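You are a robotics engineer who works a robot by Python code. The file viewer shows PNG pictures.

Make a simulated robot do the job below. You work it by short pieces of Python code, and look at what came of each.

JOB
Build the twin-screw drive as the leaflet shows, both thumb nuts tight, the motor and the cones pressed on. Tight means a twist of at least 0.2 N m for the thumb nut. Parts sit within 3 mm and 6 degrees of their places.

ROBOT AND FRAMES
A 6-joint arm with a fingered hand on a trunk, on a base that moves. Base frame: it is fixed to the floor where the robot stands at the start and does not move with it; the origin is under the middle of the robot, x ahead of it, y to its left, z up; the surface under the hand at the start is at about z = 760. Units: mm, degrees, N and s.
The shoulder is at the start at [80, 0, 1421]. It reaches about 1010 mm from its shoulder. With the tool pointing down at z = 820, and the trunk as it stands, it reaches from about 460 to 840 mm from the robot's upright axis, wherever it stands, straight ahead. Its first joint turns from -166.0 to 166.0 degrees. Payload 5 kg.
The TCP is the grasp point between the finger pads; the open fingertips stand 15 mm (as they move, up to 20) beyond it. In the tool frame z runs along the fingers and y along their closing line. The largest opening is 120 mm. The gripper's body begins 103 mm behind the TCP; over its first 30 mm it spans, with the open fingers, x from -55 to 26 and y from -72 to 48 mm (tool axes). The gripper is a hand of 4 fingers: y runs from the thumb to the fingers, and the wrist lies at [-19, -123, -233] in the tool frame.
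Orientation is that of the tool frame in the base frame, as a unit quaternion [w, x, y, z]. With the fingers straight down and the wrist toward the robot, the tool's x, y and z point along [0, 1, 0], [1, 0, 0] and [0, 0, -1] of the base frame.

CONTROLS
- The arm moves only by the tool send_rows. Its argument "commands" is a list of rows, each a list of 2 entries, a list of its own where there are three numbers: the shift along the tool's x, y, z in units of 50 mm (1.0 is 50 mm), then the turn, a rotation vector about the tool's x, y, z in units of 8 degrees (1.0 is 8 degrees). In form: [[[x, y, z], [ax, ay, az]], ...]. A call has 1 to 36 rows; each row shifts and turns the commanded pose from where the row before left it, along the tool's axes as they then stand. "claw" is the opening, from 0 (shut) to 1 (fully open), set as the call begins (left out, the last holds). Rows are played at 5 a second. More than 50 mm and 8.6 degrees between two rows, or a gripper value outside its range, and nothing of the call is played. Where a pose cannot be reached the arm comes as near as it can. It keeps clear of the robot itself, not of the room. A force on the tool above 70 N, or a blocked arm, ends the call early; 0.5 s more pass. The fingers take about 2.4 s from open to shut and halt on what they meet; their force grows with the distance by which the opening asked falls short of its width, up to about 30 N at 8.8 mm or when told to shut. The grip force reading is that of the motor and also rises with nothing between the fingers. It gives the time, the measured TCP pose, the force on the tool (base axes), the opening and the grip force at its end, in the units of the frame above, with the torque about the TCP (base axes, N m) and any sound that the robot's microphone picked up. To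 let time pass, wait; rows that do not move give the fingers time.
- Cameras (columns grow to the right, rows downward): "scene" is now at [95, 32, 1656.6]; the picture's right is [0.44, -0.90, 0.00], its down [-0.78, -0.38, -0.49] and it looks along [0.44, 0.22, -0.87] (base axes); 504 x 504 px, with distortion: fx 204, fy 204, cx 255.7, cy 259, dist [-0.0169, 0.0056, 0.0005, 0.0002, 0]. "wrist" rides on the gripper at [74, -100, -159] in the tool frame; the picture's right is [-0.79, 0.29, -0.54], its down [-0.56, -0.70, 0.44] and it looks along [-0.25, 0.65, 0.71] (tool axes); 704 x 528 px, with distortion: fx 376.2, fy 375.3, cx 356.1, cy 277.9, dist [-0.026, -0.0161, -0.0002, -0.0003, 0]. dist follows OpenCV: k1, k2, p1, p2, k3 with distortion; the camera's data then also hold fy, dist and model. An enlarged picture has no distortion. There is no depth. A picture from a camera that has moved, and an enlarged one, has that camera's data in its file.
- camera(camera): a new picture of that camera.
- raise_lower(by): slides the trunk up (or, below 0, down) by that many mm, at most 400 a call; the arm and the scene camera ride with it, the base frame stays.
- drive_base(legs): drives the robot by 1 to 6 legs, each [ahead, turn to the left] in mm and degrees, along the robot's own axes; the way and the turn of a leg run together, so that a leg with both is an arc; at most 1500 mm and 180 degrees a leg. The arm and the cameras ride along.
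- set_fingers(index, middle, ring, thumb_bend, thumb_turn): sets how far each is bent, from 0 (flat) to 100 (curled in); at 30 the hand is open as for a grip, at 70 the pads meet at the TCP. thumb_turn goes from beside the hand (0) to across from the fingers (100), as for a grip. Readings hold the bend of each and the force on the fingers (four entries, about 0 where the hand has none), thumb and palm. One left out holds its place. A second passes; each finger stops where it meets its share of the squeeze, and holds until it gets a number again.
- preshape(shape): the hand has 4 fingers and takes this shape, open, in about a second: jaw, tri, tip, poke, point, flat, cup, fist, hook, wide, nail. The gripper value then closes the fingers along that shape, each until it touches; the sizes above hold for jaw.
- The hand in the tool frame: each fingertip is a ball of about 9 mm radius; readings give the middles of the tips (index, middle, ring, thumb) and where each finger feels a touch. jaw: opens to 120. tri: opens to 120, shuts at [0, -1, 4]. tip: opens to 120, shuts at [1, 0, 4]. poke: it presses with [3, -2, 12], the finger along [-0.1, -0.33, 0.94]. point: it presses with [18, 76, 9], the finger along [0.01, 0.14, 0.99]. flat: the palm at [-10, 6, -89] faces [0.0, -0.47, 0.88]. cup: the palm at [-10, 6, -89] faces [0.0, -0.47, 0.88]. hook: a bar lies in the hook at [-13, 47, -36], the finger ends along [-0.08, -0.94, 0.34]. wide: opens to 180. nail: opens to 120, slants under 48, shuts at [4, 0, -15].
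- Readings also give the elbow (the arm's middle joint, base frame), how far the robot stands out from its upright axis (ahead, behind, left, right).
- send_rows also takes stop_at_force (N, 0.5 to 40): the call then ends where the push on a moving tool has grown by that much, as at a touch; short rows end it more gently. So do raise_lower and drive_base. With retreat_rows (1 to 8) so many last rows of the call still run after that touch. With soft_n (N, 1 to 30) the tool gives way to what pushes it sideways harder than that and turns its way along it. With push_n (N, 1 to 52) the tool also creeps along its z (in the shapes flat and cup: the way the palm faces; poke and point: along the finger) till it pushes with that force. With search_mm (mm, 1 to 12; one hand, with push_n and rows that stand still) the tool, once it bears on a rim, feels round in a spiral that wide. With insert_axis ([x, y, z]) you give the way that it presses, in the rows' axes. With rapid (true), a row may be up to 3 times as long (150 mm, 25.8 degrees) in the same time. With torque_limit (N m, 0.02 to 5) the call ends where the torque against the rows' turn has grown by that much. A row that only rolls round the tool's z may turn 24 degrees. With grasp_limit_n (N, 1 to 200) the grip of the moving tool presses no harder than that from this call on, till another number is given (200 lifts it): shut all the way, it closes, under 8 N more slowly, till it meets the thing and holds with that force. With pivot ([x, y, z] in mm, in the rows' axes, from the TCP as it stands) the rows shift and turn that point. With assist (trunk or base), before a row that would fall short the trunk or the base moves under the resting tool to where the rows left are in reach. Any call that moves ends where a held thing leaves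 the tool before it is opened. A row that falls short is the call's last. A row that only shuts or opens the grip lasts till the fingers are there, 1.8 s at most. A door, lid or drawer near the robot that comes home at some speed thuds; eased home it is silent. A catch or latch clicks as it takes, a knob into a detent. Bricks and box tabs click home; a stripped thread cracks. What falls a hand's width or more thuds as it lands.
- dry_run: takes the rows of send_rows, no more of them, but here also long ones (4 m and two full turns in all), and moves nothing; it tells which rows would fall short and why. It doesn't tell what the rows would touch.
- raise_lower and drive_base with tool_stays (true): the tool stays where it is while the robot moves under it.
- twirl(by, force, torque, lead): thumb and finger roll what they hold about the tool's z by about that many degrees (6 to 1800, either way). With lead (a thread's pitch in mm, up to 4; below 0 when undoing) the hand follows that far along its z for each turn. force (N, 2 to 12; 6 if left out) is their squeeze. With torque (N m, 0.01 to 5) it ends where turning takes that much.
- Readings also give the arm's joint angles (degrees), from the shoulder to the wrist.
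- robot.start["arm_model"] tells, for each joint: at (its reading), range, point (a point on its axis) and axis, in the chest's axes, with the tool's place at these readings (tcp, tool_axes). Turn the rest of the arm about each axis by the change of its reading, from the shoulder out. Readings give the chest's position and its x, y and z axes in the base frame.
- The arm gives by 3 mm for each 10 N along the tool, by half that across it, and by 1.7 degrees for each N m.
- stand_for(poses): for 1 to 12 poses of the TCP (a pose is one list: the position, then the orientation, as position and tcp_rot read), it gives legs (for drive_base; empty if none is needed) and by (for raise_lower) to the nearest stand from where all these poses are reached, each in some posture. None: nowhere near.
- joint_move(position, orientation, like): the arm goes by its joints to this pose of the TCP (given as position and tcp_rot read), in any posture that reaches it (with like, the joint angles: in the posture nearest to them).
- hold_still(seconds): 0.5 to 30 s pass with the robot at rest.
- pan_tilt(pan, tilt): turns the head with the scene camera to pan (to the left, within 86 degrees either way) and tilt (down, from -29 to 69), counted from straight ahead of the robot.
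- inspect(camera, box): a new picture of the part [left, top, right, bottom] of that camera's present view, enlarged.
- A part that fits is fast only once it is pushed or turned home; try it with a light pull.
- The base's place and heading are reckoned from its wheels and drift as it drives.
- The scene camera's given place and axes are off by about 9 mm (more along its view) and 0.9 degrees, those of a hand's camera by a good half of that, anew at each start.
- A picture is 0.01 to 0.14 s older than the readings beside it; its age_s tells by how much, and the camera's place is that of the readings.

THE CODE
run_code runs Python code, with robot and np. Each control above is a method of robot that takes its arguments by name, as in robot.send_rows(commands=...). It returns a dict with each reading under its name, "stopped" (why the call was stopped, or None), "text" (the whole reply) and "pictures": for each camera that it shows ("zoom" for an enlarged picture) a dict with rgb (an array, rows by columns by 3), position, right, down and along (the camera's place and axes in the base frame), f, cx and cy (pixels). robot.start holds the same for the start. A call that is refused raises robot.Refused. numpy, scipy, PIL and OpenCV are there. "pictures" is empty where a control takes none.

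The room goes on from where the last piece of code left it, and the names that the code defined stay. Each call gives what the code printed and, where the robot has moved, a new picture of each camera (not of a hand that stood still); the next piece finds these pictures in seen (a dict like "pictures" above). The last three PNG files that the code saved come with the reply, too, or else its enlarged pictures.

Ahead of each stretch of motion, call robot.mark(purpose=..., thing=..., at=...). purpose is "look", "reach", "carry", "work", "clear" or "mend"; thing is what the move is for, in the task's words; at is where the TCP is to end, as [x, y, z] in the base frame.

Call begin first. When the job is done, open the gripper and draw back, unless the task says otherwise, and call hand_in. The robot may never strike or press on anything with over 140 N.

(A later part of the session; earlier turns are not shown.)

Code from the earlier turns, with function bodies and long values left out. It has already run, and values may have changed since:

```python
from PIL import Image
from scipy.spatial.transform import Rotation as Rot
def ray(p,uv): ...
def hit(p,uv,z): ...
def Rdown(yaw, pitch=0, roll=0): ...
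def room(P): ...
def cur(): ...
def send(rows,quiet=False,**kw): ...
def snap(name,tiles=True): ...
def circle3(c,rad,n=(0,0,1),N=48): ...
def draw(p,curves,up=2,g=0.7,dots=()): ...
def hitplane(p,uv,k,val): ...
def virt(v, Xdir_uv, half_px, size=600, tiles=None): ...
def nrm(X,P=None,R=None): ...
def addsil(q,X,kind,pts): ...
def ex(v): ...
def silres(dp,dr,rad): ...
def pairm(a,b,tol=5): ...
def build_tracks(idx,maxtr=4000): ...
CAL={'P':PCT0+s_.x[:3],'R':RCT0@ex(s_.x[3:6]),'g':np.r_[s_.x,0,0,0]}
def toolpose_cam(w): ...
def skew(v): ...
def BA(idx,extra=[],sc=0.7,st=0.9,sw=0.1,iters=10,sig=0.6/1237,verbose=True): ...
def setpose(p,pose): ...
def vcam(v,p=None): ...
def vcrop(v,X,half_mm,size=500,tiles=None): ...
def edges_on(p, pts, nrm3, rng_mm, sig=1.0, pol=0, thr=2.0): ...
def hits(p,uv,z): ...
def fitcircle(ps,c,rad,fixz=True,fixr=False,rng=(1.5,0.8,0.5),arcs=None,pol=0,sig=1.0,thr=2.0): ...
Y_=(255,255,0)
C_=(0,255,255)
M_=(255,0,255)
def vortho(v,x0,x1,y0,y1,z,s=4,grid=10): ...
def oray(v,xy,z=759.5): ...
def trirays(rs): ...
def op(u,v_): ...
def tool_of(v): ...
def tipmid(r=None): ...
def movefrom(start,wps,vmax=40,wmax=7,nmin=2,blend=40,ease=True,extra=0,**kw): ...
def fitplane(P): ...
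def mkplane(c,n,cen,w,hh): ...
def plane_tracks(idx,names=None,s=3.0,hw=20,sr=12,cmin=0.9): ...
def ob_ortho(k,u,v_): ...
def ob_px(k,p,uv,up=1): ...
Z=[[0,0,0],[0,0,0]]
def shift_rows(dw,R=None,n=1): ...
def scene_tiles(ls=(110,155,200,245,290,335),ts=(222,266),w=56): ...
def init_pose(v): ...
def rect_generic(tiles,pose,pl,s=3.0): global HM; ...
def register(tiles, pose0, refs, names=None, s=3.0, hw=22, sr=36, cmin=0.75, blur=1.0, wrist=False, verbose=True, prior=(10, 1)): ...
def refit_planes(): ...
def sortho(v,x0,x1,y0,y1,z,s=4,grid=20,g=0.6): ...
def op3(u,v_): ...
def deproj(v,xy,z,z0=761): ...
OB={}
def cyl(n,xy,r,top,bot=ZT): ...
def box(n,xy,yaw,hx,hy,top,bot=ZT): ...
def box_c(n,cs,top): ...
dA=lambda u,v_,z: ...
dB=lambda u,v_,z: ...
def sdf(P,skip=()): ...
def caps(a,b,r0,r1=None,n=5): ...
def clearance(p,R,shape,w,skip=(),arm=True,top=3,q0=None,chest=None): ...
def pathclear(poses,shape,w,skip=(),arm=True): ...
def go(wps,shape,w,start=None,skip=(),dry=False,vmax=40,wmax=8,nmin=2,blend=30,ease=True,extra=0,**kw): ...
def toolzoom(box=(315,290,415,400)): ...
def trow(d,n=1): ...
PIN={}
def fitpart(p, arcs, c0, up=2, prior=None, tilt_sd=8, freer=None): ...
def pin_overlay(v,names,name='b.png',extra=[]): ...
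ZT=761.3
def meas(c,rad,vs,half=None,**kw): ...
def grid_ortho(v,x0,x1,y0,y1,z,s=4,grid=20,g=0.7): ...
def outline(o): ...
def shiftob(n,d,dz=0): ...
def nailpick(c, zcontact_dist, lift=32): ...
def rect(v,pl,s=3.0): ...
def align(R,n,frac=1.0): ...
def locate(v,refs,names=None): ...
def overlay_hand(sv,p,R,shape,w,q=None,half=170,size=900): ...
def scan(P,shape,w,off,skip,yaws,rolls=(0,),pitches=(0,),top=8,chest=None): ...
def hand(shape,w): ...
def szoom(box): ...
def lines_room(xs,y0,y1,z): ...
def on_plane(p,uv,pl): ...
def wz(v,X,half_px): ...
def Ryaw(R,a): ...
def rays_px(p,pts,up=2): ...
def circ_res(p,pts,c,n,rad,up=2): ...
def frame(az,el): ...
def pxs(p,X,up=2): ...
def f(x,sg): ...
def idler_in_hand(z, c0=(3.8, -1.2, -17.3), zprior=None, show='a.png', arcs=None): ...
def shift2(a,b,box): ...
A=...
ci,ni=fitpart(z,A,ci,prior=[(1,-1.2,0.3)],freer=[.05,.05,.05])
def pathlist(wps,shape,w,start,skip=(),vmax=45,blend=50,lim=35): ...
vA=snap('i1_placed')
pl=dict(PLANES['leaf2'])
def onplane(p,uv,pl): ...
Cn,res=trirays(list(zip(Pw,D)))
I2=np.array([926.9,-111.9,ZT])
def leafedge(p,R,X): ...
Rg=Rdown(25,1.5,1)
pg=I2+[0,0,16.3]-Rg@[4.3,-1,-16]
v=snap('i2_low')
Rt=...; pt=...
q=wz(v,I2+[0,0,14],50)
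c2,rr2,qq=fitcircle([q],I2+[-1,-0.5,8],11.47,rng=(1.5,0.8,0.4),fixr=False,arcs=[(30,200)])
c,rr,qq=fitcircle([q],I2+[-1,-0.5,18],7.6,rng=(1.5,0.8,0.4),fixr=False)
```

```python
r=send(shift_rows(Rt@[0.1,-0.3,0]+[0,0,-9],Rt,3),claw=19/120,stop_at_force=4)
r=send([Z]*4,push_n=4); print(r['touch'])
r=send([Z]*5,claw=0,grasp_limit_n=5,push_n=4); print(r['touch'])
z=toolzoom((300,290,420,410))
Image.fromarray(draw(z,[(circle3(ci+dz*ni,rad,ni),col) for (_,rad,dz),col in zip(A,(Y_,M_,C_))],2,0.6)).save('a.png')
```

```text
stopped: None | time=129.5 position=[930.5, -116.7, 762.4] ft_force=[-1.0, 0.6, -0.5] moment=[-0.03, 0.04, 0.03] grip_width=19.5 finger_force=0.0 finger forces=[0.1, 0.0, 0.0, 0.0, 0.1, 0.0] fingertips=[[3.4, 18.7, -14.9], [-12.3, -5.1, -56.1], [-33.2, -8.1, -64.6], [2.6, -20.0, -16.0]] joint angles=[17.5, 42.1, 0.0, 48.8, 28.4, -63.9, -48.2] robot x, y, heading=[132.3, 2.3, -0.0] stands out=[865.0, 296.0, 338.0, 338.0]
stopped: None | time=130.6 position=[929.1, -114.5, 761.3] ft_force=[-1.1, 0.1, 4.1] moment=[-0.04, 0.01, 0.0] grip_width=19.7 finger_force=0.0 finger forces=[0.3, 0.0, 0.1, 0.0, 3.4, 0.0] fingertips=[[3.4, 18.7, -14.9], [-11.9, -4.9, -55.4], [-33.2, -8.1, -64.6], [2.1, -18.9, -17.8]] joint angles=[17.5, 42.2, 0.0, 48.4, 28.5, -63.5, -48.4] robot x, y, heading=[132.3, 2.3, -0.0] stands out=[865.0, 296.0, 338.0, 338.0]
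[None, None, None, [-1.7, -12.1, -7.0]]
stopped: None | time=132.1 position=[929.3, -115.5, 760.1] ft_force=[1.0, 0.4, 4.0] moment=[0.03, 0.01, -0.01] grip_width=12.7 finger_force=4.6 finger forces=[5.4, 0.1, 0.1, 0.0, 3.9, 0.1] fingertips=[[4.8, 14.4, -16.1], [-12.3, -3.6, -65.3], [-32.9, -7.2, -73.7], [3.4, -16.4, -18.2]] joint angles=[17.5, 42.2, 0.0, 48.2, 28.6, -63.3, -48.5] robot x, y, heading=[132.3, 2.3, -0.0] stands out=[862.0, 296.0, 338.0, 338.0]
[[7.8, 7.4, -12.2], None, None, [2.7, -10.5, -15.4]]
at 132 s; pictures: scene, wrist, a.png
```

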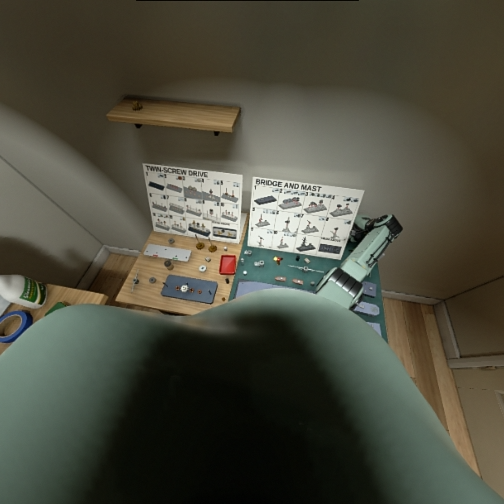

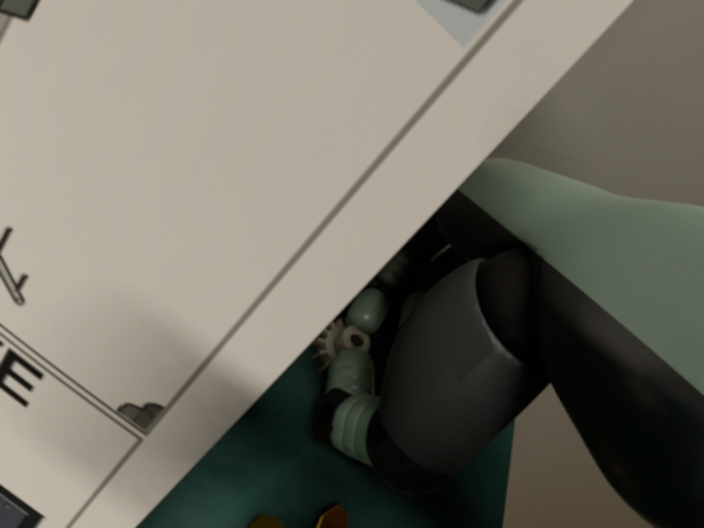

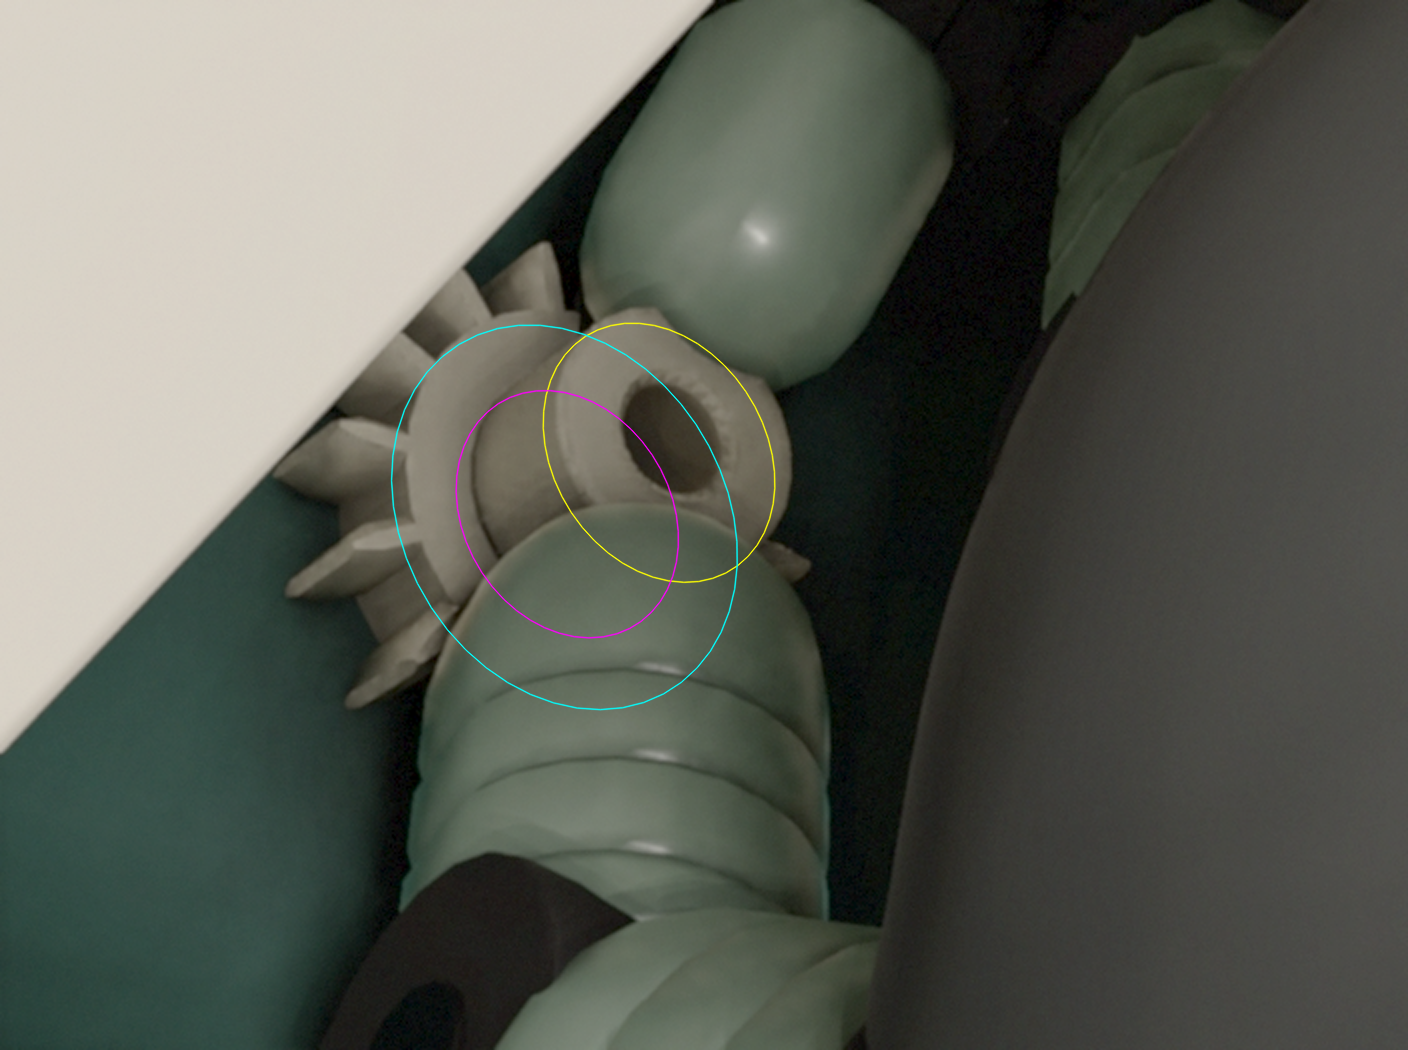

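```python
robot.mark(purpose='carry',thing='second idler',at=[369,379,785])
OB.pop('idler2'); OB.pop('idler2h')
pgrip=pt+Rt@[0.1,-0.3,0]+[0,0,-11.3]
r=send(shift_rows([-1,0,16],Rt,2)); print(r['touch'])
z=toolzoom((300,290,420,410)); zA=z
Image.fromarray(draw(z,[(circle3(ci+dz*ni,rad,ni),col) for (_,rad,dz),col in zip(A,(Y_,M_,C_))],2,0.6)).save('a.png')
qA=vcrop(vA,np.r_[PIN['idlL'][:2],790],22,500)
Image.fromarray(draw(qA,[],2,0.6)).save('b.png')
st=(pgrip+[-1,0,14],Rt)
Rp=Rdown(20,1.5,0); pp=PIN['idlR']+[0,0,6]-Rp@[4.4,-1.3,2]
wps=[(st[0]+[-6,-6,30],Rdown(20,1.5,0)),((880,-142,830),Rdown(8,1.5,0)),((790,-140,835),Rdown(0,1.5,0)),((690,-50,835),Rdown(5,1.5,0)),((520,230,840),Rp),(pp+[15,-15,25],Rp),(pp,Rp)]
pathlist(wps,'nail',12,st,vmax=40,blend=40)
```

```text
stopped: None | time=133.0 position=[929.2, -116.0, 774.3] ft_force=[-0.4, 0.7, -0.6] moment=[0.01, 0.04, -0.03] grip_width=9.8 finger_force=4.6 finger forces=[3.8, 0.1, 0.0, 0.1, 4.1, 0.1] fingertips=[[4.9, 14.1, -15.1], [-12.0, -3.1, -67.3], [-32.6, -5.7, -76.4], [3.1, -16.6, -17.3]] joint angles=[17.5, 41.5, 0.0, 51.9, 27.9, -65.9, -47.0] robot x, y, heading=[132.3, 2.3, -0.0] stands out=[860.0, 296.0, 338.0, 338.0]
[[5.3, 5.8, -15.5], None, None, [2.8, -7.9, -15.8]]
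0 [ 929. -116.  774.] [('wall', 8.3, 44), ('leaf0', 20.0, 64)] q=[ 18.  42.  52.  28. -66. -47.] err=0
1 [ 926. -119.  789.] [('wall', 12.4, 44), ('leaf0', 18.5, 64)] q=[ 17.  40.  57.  26. -68. -43.] err=0
2 [ 912. -127.  811.] [('leaf0', 16.7, 63), ('wall', 29.5, 44)] q=[ 18.  37.  67.  22. -72. -35.] err=0
3 [ 882. -138.  826.] [('leaf0', 20.3, 62), ('propG', 52.0, 15)] q=[ 18.  31.  79.  17. -76. -26.] err=0
4 [ 846. -141.  832.] [('leaf0', 19.4, 60), ('mast0', 46.6, 75)] q=[ 19.  26.  89.  15. -79. -22.] err=0
5 [ 808. -138.  834.] [('leaf0', 21.2, 0), ('mast0', 41.8, 73)] q=[ 19.  21.  98.  13. -82. -18.] err=0
6 [ 774. -124.  835.] [('leaf0', 13.1, 9), ('spire', 41.8, 15)] q=[ 19.  16. 105.  12. -85. -17.] err=0
7 [745. -99. 835.] [('leaf0', 28.3, 9), ('spire', 49.7, 15)] q=[ 17.  12. 112.  12. -87. -16.] err=0
20 [444. 305. 836.] [('postR', 33.8, 17), ('spacer1', 61.5, 0)] q=[-64.  -9. 136. -26. -96.  34.] err=0
21 [416. 332. 835.] [('postR', 27.7, 15), ('pinR', 57.8, 15)] q=[-71.  -7. 134. -29. -99.  39.] err=0
23 [375. 373. 818.] [('idlR', 26.3, 15), ('idl1h', 35.6, 15)] q=[ -81.   -4.  128.  -34. -100.   48.] err=0
24 [369. 379. 808.] [('idlR', 17.5, 15), ('idl1h', 24.2, 0)] q=[-82.  -4. 126. -34. -99.  50.] err=0
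at 133 s; pictures: scene, wrist, a.png, b.png
```

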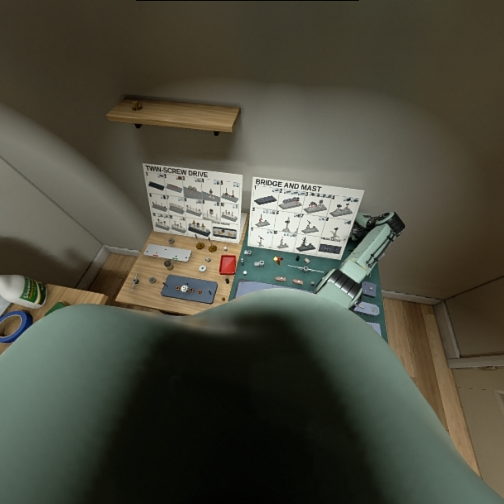

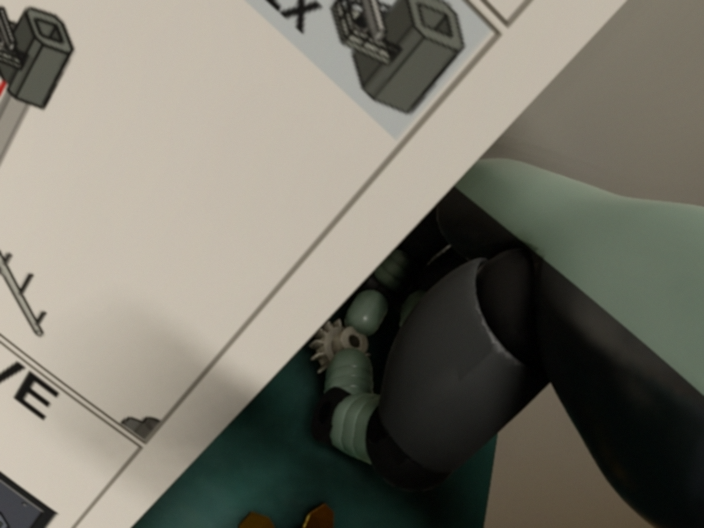

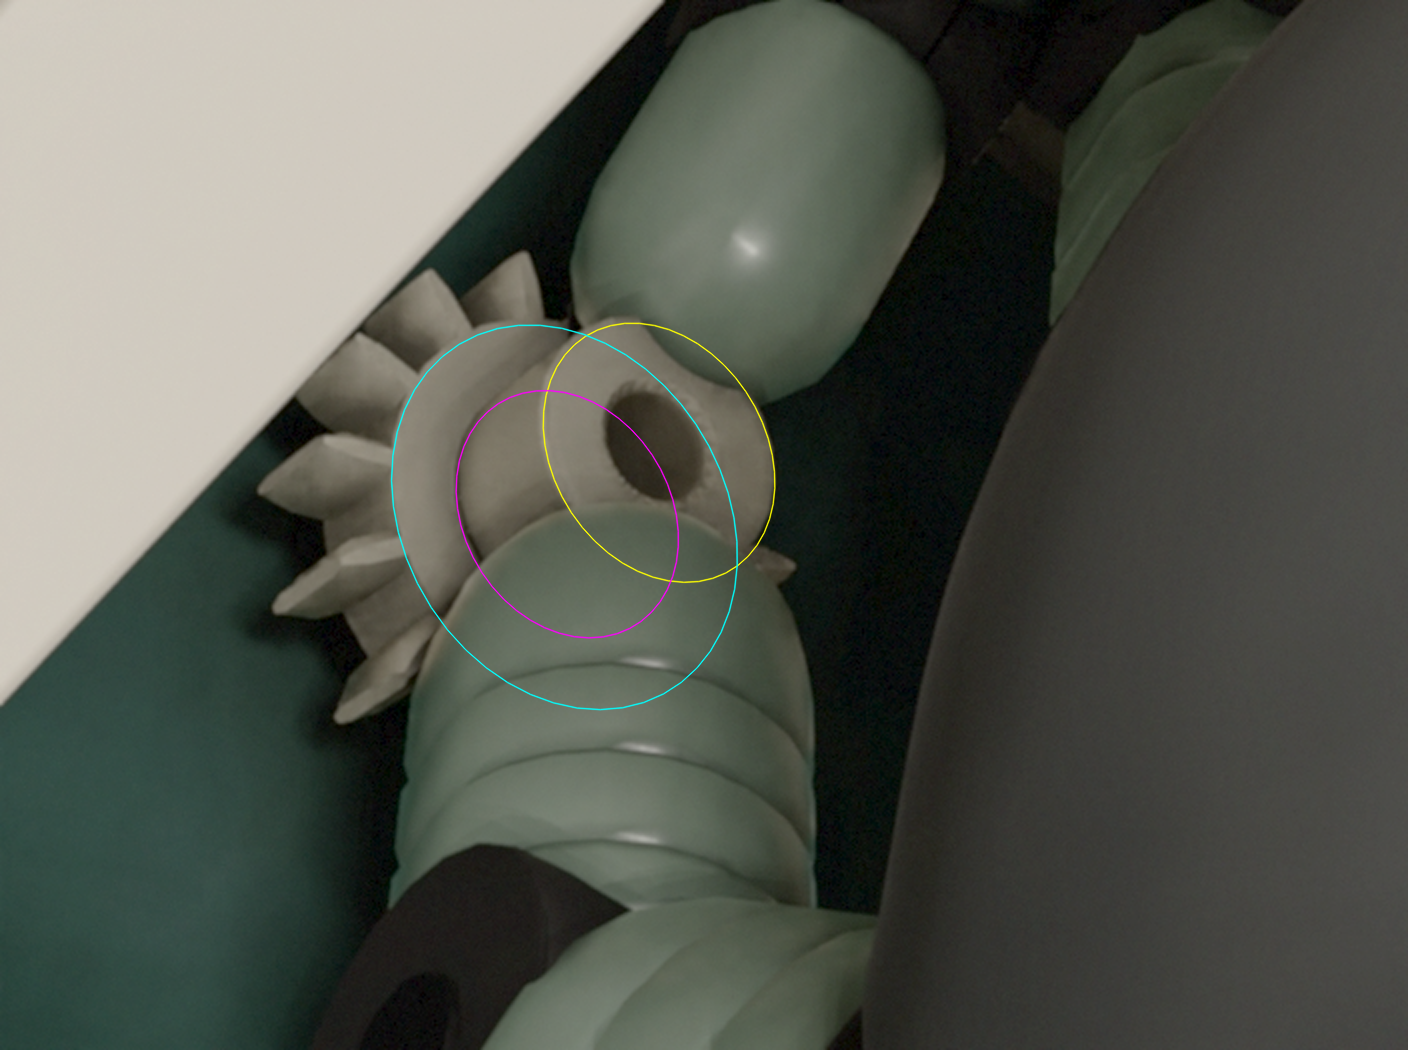

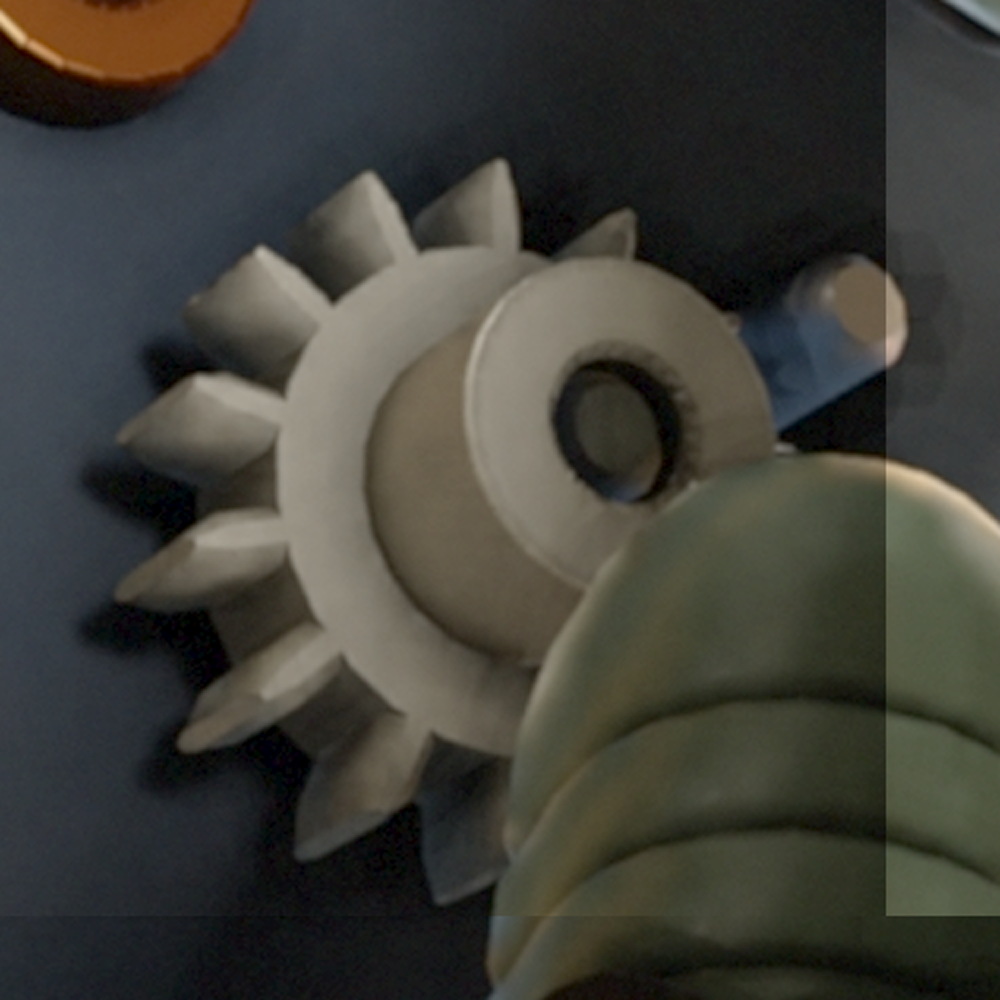

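```python
def circmean(a,per): return np.degrees(np.angle(np.exp(2j*np.pi*np.array(a)/per).mean()))*per/360
def phase_world(q,pts_h,c,N,up=2):
    a=[]
    for (u,w),zz in pts_h:
        X=hit(q,((u+.5)/up-.5,(w+.5)/up-.5),zz); d=X[:2]-c[:2]; a.append(np.degrees(np.arctan2(d[1],d[0]))); print('  r %.1f a %.1f'%(np.linalg.norm(d),a[-1]%(360/N)),end=';')
    print(); return circmean(a,360/N)%(360/N)
def phase_tool(z,pts_d,c,n,N,up=2):
    # angle measured like a world heading for yaw 0 (tool y -> 0, tool x -> +90)
    a=[]; o=np.asarray(z['position'])
    for (u,w),dz in pts_d:
        d=ray(z,((u+.5)/up-.5,(w+.5)/up-.5)); cc=c+dz*n; X=o+d*((cc-o)@n)/(d@n)-cc; a.append(np.degrees(np.arctan2(X[0],X[1]))); print('  r %.1f a %.1f'%(np.linalg.norm(X),a[-1]%(360/N)),end=';')
    print(); return circmean(a,360/N)%(360/N)
ph1=phase_world(qA,[(p,784.3) for p in [(117,438),(115,597),(178,746),(300,858)]]+[(p,790.7) for p in [(262,247),(368,171),(499,158),(628,209),(195,376)]],PIN['idlL'],14)
ph2=phase_tool(z,[(p,17.2) for p in [(258,490),(273,609),(336,720)]]+[(p,10.8) for p in [(360,335),(428,269),(526,252),(328,435)]],ci+[0,0.2,-0.1],ni,14)
def mesh_phase(cA,phA,NA,cB,NB):
    # heading of a tooth of B that meshes with A
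    L=np.degrees(np.arctan2(cB[1]-cA[1],cB[0]-cA[0])); fa=(phA-L)/(360/NA)
    return (L+180+(0.5-fa)*360/NB)%(360/NB)
need=mesh_phase(PIN['idlL'],ph1,14,PIN['idlR'],14); print(ph1,ph2,need,[(need-ph2)%(360/14)+k*360/14 for k in (-1,0,1)])
```

```text
r 16.0 a 1.9;  r 16.2 a 1.3;  r 16.4 a 25.4;  r 16.2 a 24.9;  r 15.4 a 23.8;  r 15.7 a 24.2;  r 15.8 a 24.7;  r 15.9 a 25.4;  r 15.4 a 24.4;
  r 16.4 a 5.8;  r 16.4 a 4.6;  r 16.3 a 3.7;  r 15.7 a 1.9;  r 16.2 a 3.1;  r 16.3 a 3.4;  r 15.3 a 1.4;
25.250503701452143 3.438361187090111 22.181084141669245 [np.float64(-6.971562759706579), np.float64(18.742722954579136), np.float64(44.45700866886485)]
at 133 s; pictures: none, as the robot has not moved
```

```python
Rp=Rdown(18.7,1.3,0); pp=PIN['idlR']+[0,0,7]-Rp@[4.4,-1.3,2.3]
wps=[(st[0]+[-6,-7,30],Rdown(20,1.5,0)),((880,-144,830),Rdown(8,1.5,0)),((775,-142,838),Rdown(0,1.5,0)),((680,-50,838),Rdown(5,1.5,0)),((520,230,842),Rp),(pp+[15,-12,26],Rp),(pp,Rp)]
r=go(wps,'nail',12,start=st,vmax=40,blend=40); print(r['touch'])
v=snap('i2_over'); pt,Rt=locate(v,[6,7,9,13]); print(pt,pp,np.degrees(Rot.from_matrix(Rt@Rp.T).as_rotvec()))
z=toolzoom((280,270,420,410))
z2=toolzoom((300,290,420,410))
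Image.fromarray(draw(z2,[(circle3(ci+dz*ni,rad,ni),col) for (_,rad,dz),col in zip(A,(Y_,M_,C_))],2,0.6)).save('a.png')
qA=wz(v,np.r_[PIN['idlL'][:2],790],50)
Image.fromarray(draw(qA,[(circle3(np.r_[PIN['idlL'][:2],801.5],7.5),Y_),(circle3(np.r_[PIN['idlL'][:2],791.5],11.5),C_)],2,0.6)).save('b.png')
```

```text
rows 24 worst (('wall', 8.3, 44), array([ 929., -116.,  774.])) ikerr 0.0 q5 min -103.0 q3 max 139.0 max dq 12.0
stopped: None | time=138.3 position=[366.8, 379.2, 809.8] ft_force=[0.7, -0.3, 0.7] moment=[0.0, -0.01, 0.01] grip_width=10.3 finger_force=4.9 finger forces=[4.1, 0.1, 0.1, 0.0, 4.2, 0.1] fingertips=[[4.9, 14.1, -15.1], [-12.1, -3.2, -68.3], [-32.6, -5.7, -76.4], [1.5, -15.1, -16.9]] joint angles=[-82.3, -3.6, 0.0, 125.6, -34.6, -100.7, 50.6] robot x, y, heading=[132.3, 2.3, -0.0] stands out=[301.0, 296.0, 427.0, 338.0]
[[6.1, 7.1, -14.1], None, None, [2.4, -7.5, -16.9]]
reg n 58 inl 58 med 0.03 [ 0.15 -1.07  0.23 -0.07 -0.04  0.02]
[367.58 378.7  810.24] [368.73 378.56 809.46] [-0.12 -0.15 -0.11]
at 138 s; pictures: scene, wrist, a.png, b.png
```

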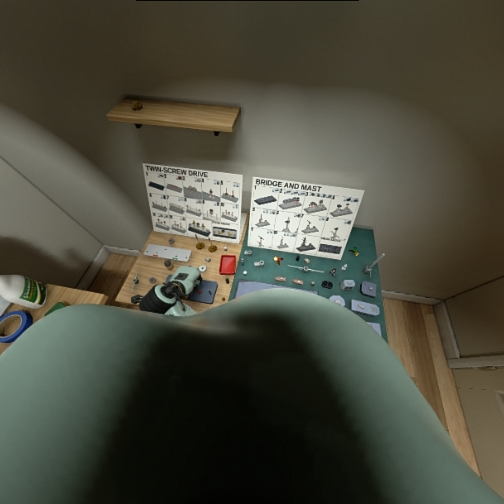

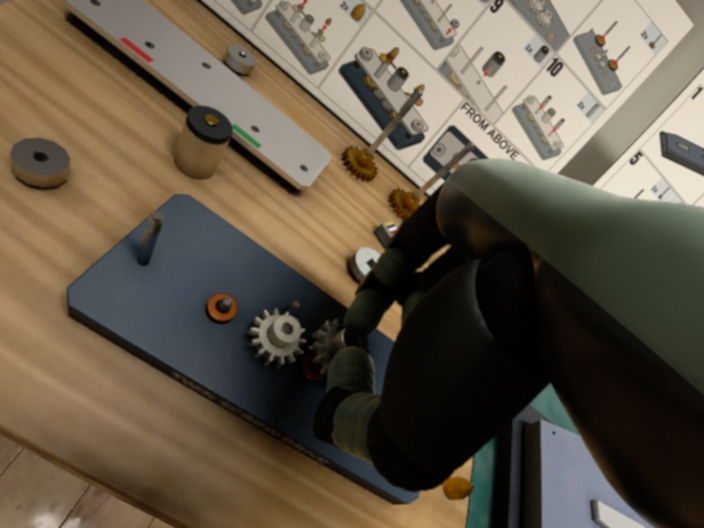

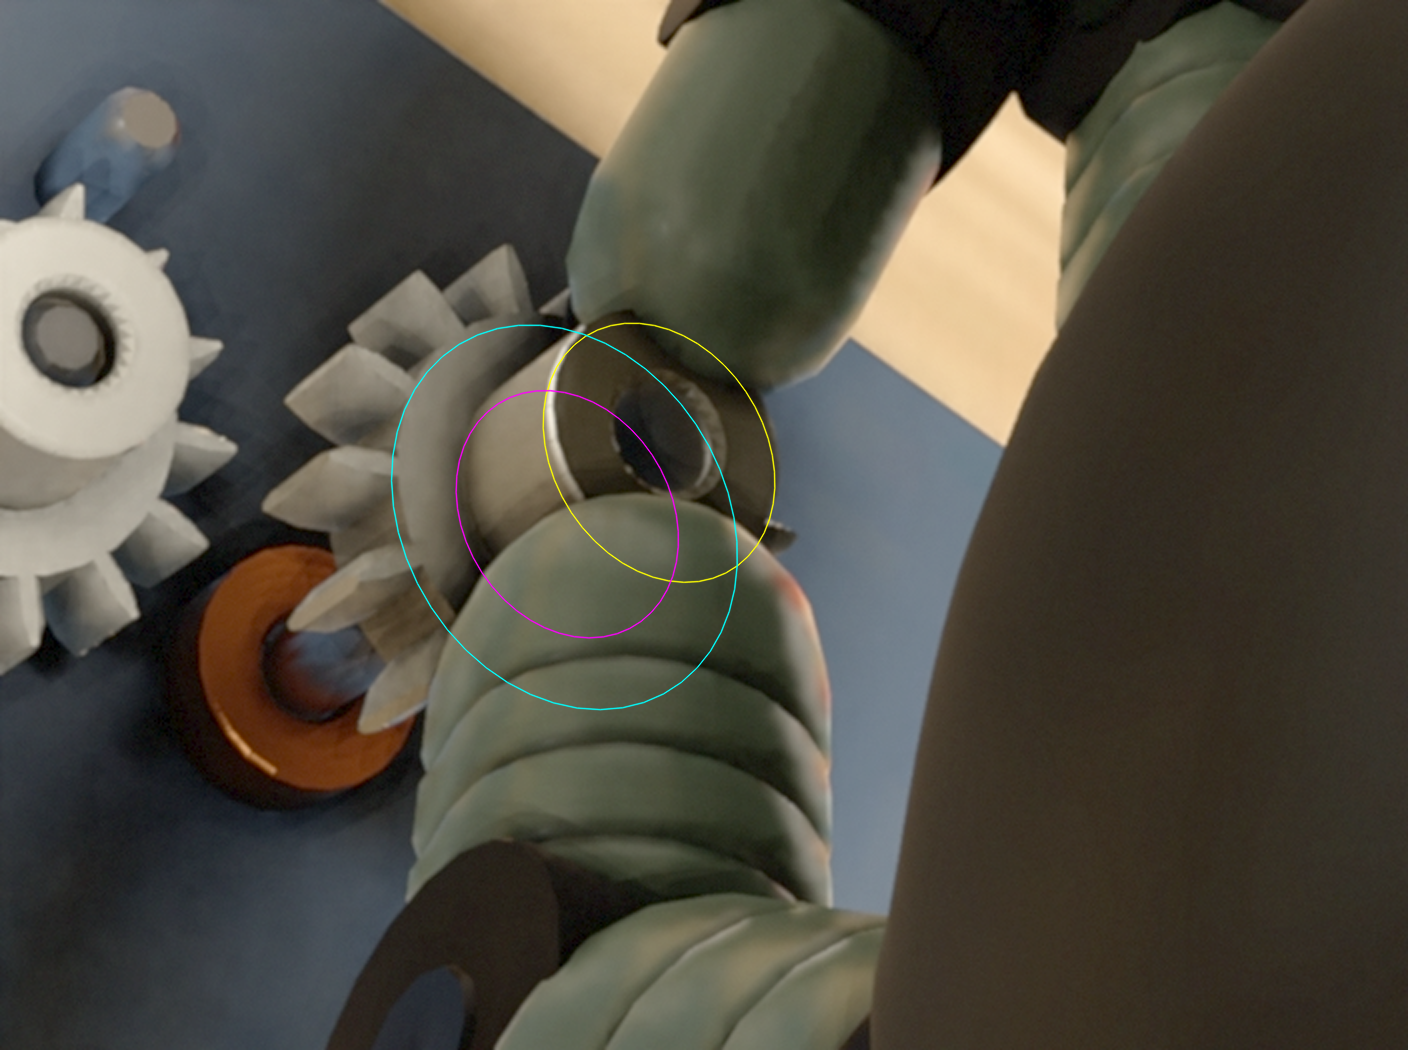

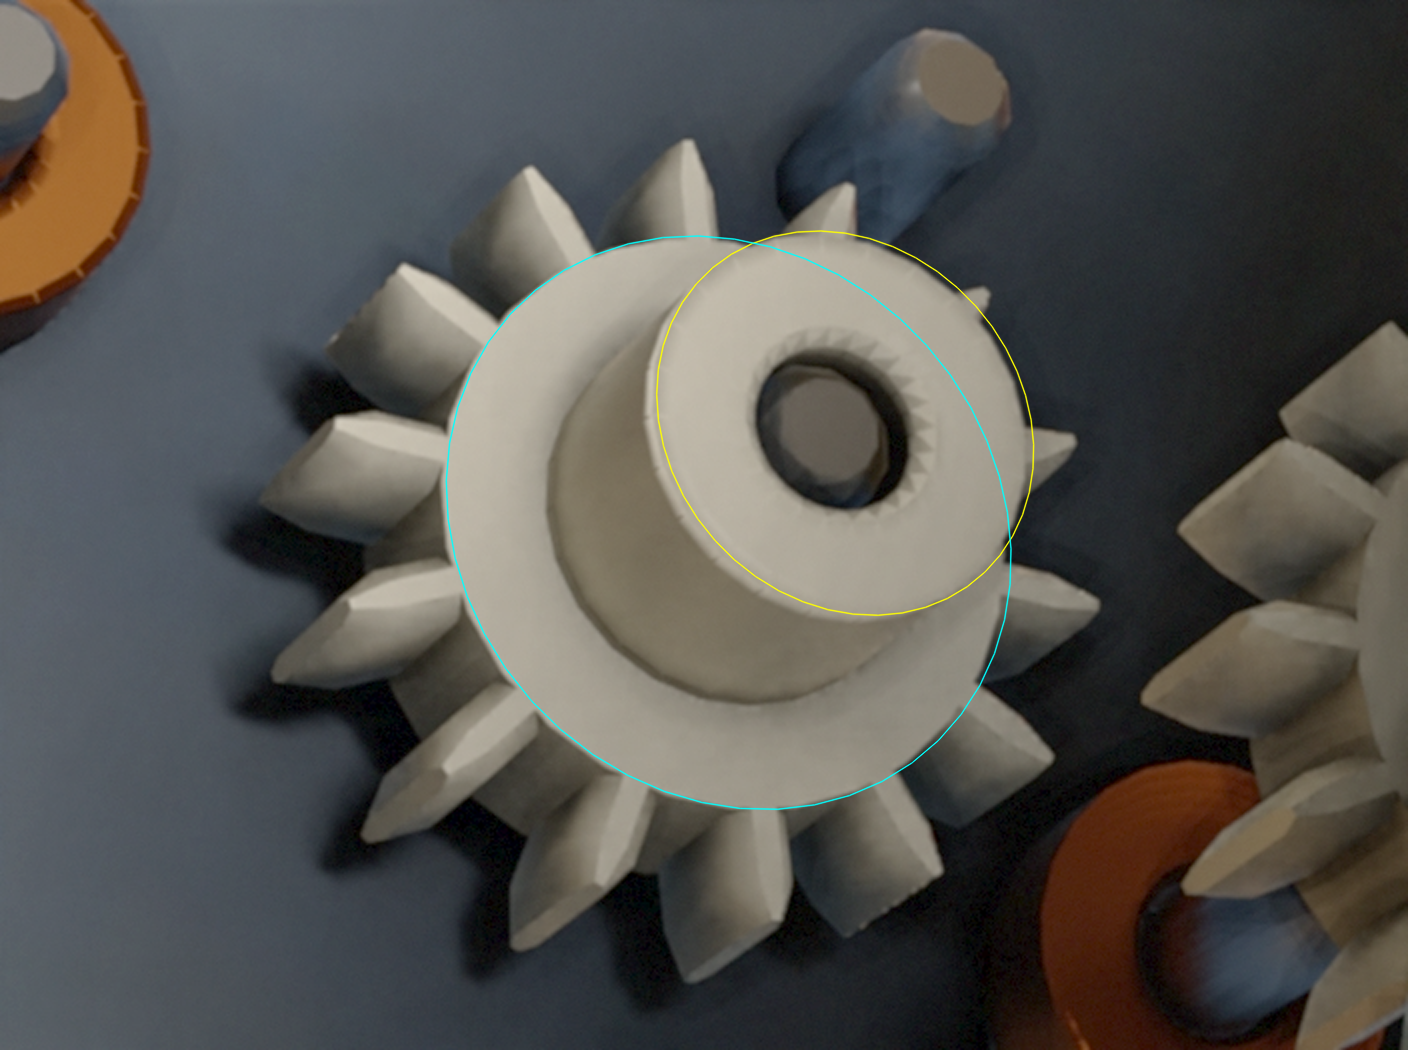

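```python
A=[([(563,355),(552,385),(548,420),(553,450),(565,478),(578,497),(585,325),(610,312),(775,420),(779,460),(777,495),(768,522)],7.53,0),
   ([(476,425),(466,455),(462,490),(467,520),(478,548)],7.4,10),
   ([(505,322),(470,330),(436,352),(412,392),(398,440),(398,490),(410,550),(428,592),(446,617)],11.5,10)]
ci,ni=fitpart(z2,A,ci,prior=[(1,-0.5,0.3)],freer=[.05,.08,.05])
Image.fromarray(draw(z2,[(circle3(ci+dz*ni,rad,ni),col) for (_,rad,dz),col in zip(A,(Y_,M_,C_))],2,0.6)).save('a.png')
cb=ci+18*ni; print(cb, Rt.T@(PIN['idlR']-pt), Rt.T@[0,0,-1.], Rt@ni)
ph1=phase_world(qA,[(p,790.9) for p in [(403,265),(529,167),(688,140),(848,183),(1075,438),(1099,603),(1053,758),(942,870),(335,416)]],PIN['idlL'],14)
ph2=phase_tool(z2,[(p,17.2) for p in [(286,401),(263,508),(288,627),(361,728)]]+[(p,10.6) for p in [(352,345),(419,270),(509,244),(332,448)]],ci,ni,14)
need=mesh_phase(PIN['idlL'],ph1,14,PIN['idlR'],14); print(ph1,ph2,need,[(need-ph2)%(360/14)+k*360/14 for k in (-1,0,1)],np.degrees(np.arctan2(Rt[1,1],Rt[0,1])))
```

```text
fit [  5.45  -0.91 -17.04  -2.47  -2.7   -0.04  -0.05   0.07] sd [0.15 0.21 0.33 0.43 0.36] rms 1.32
[ 4.67 -1.75  0.92] [ 3.93 -0.46 10.08] [ 0.   -0.02  1.  ] [-0.01 -0.05 -1.  ]
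  r 15.7 a 24.4;  r 15.8 a 24.8;  r 15.8 a 25.2;  r 15.9 a 0.2;  r 15.8 a 0.3;  r 15.7 a 0.6;  r 15.6 a 0.6;  r 15.5 a 0.8;  r 15.7 a 23.9;
  r 16.2 a 10.3;  r 16.1 a 9.5;  r 16.1 a 8.6;  r 15.7 a 7.6;  r 15.7 a 6.3;  r 16.2 a 6.1;  r 16.5 a 7.8;  r 15.1 a 5.3;
25.481682928898373 7.665425790595873 21.94990491422304 [np.float64(-11.429806590658547), np.float64(14.284479123627168), np.float64(39.99876483791289)] 18.596558888663512
at 138 s; pictures: a.png
```

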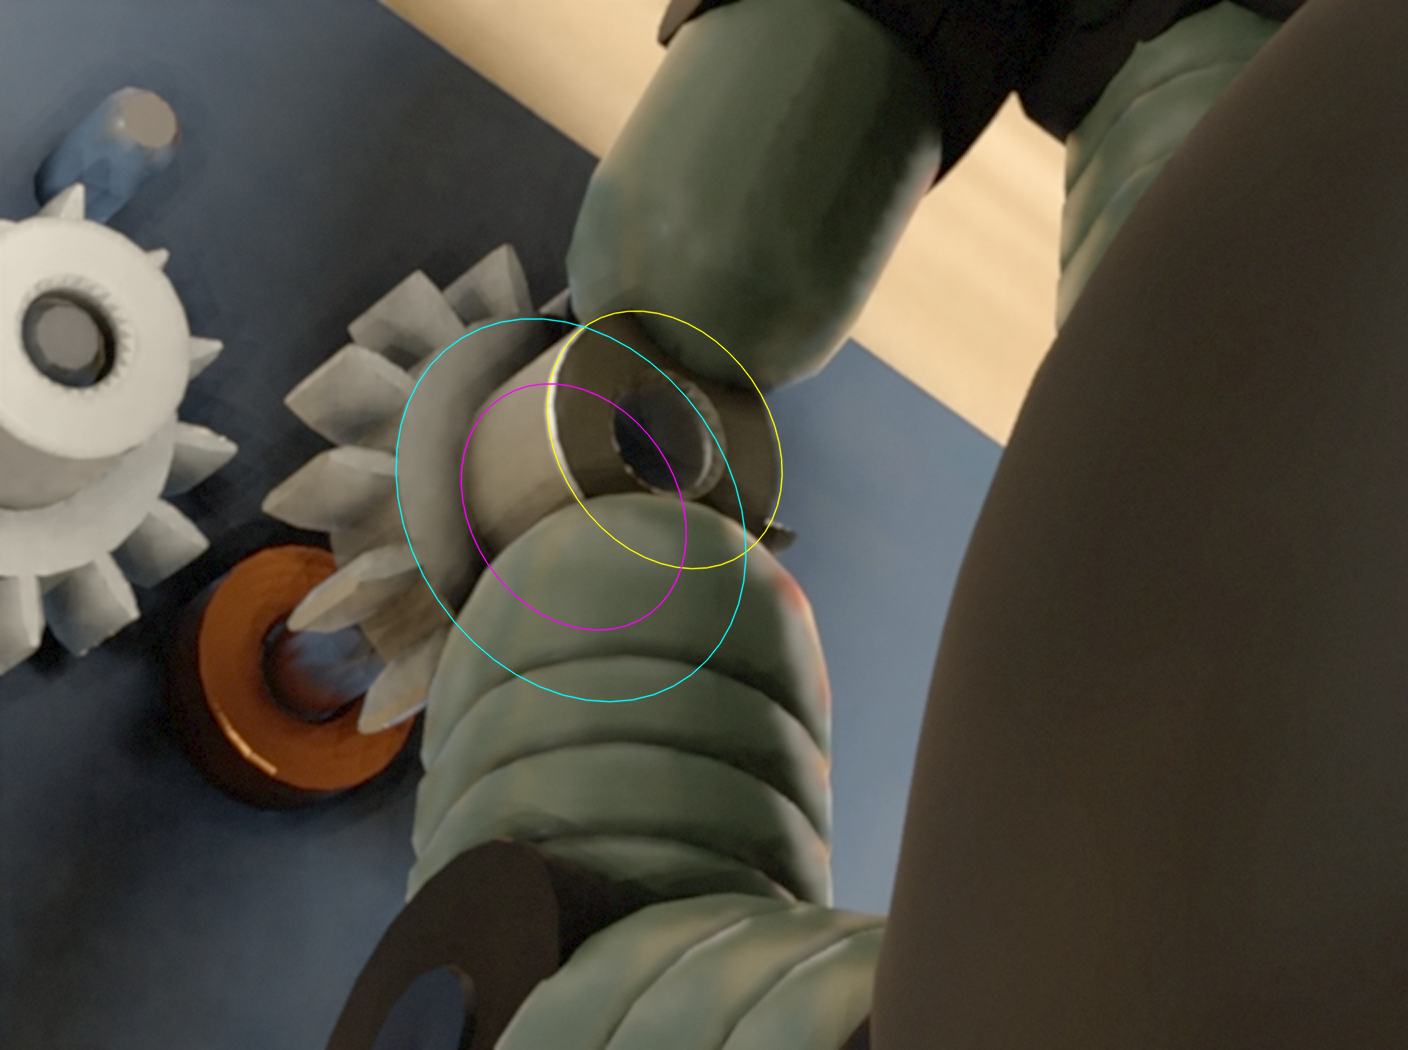

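```python
Rn=align(Ryaw(Rt,-4.3),ni,0.7); pn=PIN['idlR']+[0,0,2.2]-Rn@cb
r=movefrom((pt,Rt),[(pn,Rn)],nmin=3,extra=1)
v=snap('i2_near'); pt,Rt=locate(v,[6,7,9,13]); print(pt,pn)
z3=toolzoom((300,290,420,410))
for bx in [(150,130,230,290),(265,165,365,245),(300,20,470,160),(220,270,400,400)]: print(shift2(z2,z3,bx))
print(PIN['idlR']-(pt+Rt@cb))
Image.fromarray(draw(z3,[(circle3(ci+dz*ni,rad,ni),col) for (_,rad,dz),col in zip(A,(Y_,M_,C_))]+[(circle3(Rt.T@(np.r_[PIN['idlR'][:2],783.5]-pt),8,Rt.T@[0,0,1]),C_)],2,0.6)).save('a.png')
```

```text
stopped: None | time=139.3 position=[368.9, 378.6, 803.0] ft_force=[0.0, 0.4, -0.5] moment=[-0.01, 0.01, 0.01] grip_width=10.3 finger_force=5.0 finger forces=[4.1, 0.0, 0.0, 0.1, 4.2, 0.0] fingertips=[[4.9, 14.1, -15.1], [-12.1, -3.2, -68.3], [-32.6, -5.7, -76.4], [1.5, -15.1, -16.9]] joint angles=[-82.8, -4.4, 0.0, 124.7, -35.8, -99.8, 56.2] robot x, y, heading=[132.3, 2.3, -0.0] stands out=[303.0, 296.0, 428.0, 338.0]
reg n 35 inl 35 med 0.03 [ 0.09 -0.13 -0.06 -0.03 -0.09  0.09]
[369.05 377.61 802.9 ] [368.95 378.2  803.19]
(0.56, 0.08, 0.95)
(0.15, 0.19, 0.96)
(5.96, -9.02, 0.95)
(0.07, -0.06, 0.96)
[-0.08  0.6  -1.94]
at 139 s; pictures: scene, wrist, a.png
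```

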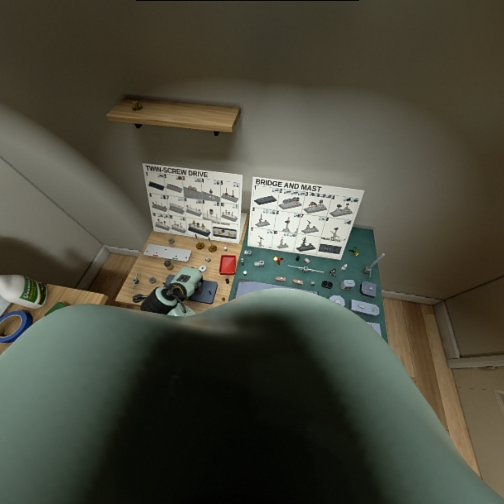

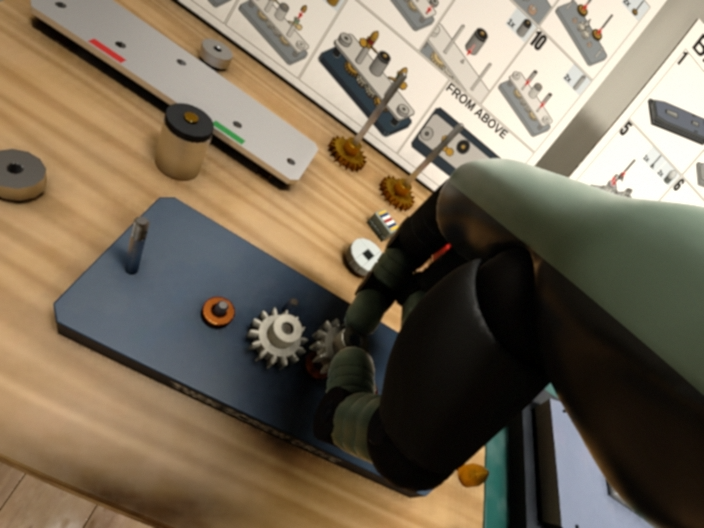

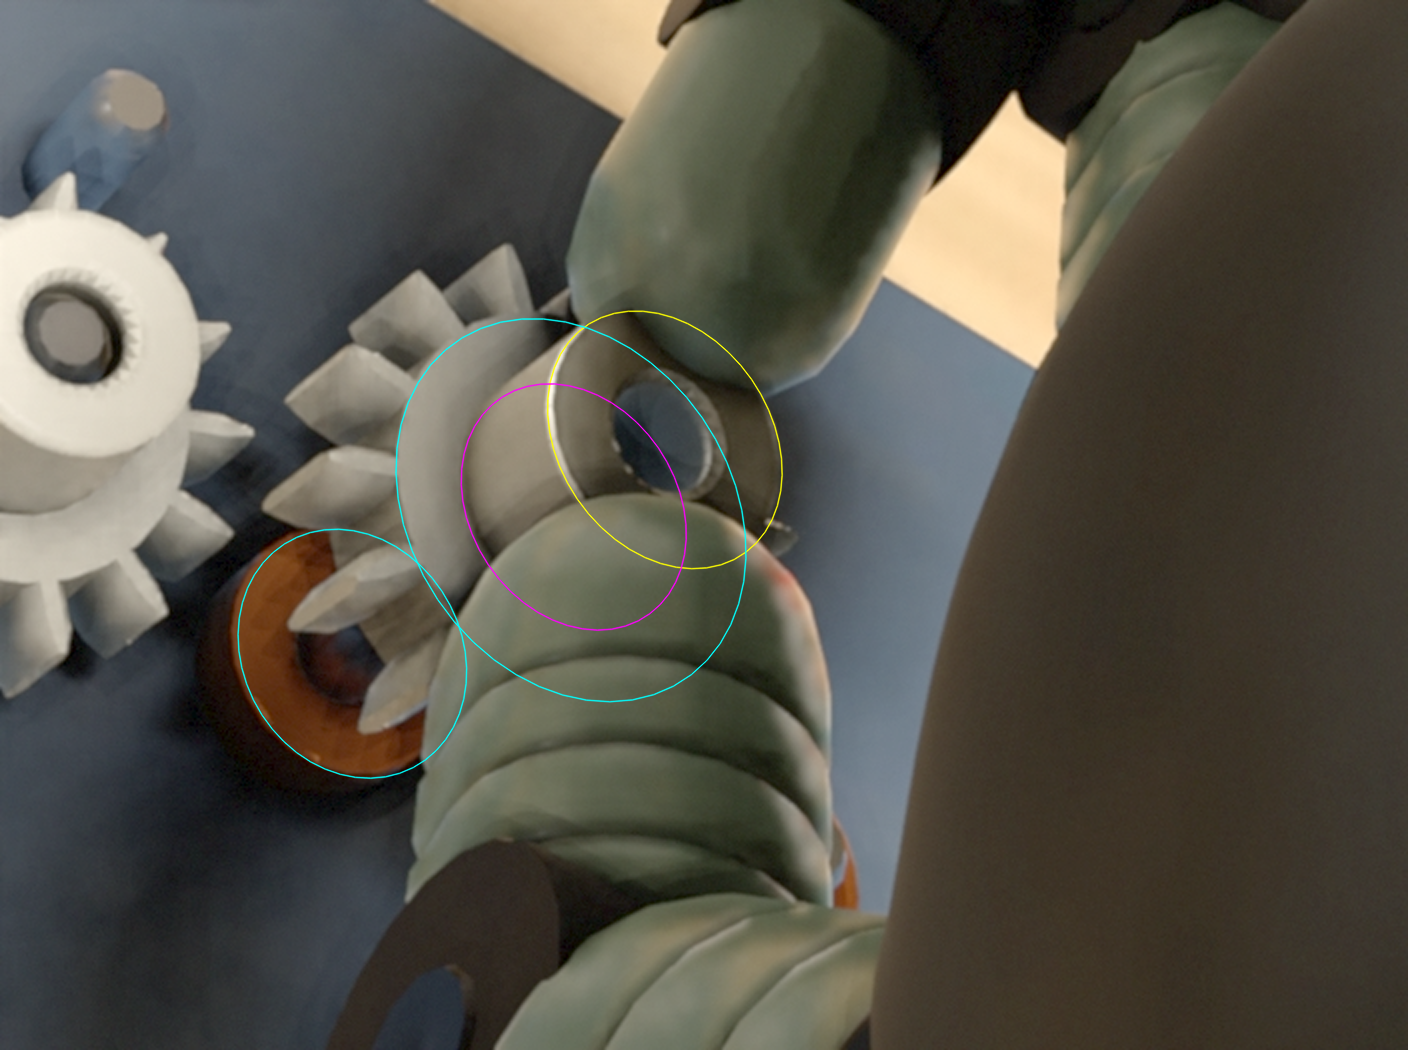

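```python
r=send(shift_rows([0.1,0.7,-0.8],Rt,1)+[Z])
r=send(shift_rows([0,0,-18.0],Rt,6),stop_at_force=4)
print(r['touch'])
v=snap('i2_down'); pt2,Rt2=locate(v,[6,7,9,13]); print(pt2,pt2+Rt2@cb,PIN['idlR'])
z=toolzoom((280,280,420,410))
Image.fromarray(draw(z,[(circle3(Rt2.T@(np.r_[PIN['idlR'][:2],783.3+18-dz]-pt2),rad,Rt2.T@[0,0,1.]),col) for (_,rad,dz),col in zip(A,(Y_,M_,C_))],2,0.6)).save('a.png')
```

```text
stopped: None | time=140.0 position=[368.8, 379.5, 802.2] ft_force=[-1.1, 0.7, -0.5] moment=[0.01, 0.0, 0.03] grip_width=10.3 finger_force=5.1 finger forces=[4.0, 0.1, 0.0, 0.1, 4.1, 0.0] fingertips=[[4.9, 14.1, -15.1], [-12.1, -3.2, -68.3], [-32.6, -5.7, -76.4], [1.5, -15.1, -16.9]] joint angles=[-82.7, -4.2, 0.0, 124.5, -35.7, -99.8, 56.1] robot x, y, heading=[132.3, 2.3, -0.0] stands out=[304.0, 296.0, 430.0, 338.0]
stopped: None | time=141.5 position=[369.7, 379.6, 783.9] ft_force=[-1.4, -1.4, 1.3] moment=[0.01, 0.04, 0.01] grip_width=10.3 finger_force=5.0 finger forces=[3.5, 0.1, 0.0, 0.0, 5.1, 0.0] fingertips=[[4.9, 14.1, -15.1], [-12.1, -3.2, -68.3], [-32.6, -5.7, -76.4], [2.8, -16.7, -17.4]] joint angles=[-82.8, -5.3, 0.0, 122.3, -35.5, -97.2, 58.0] robot x, y, heading=[132.3, 2.3, -0.0] stands out=[303.0, 296.0, 429.0, 338.0]
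[[5.7, 6.2, -15.4], None, None, [2.6, -8.1, -16.5]]
reg n 14 inl 14 med 0.04 [-0.39 -0.28  0.4  -0.01 -0.02  0.03]
[369.21 378.73 784.71] [366.37 382.84 783.88] [366.13 382.33 800.13]
at 142 s; pictures: scene, wrist, a.png
```

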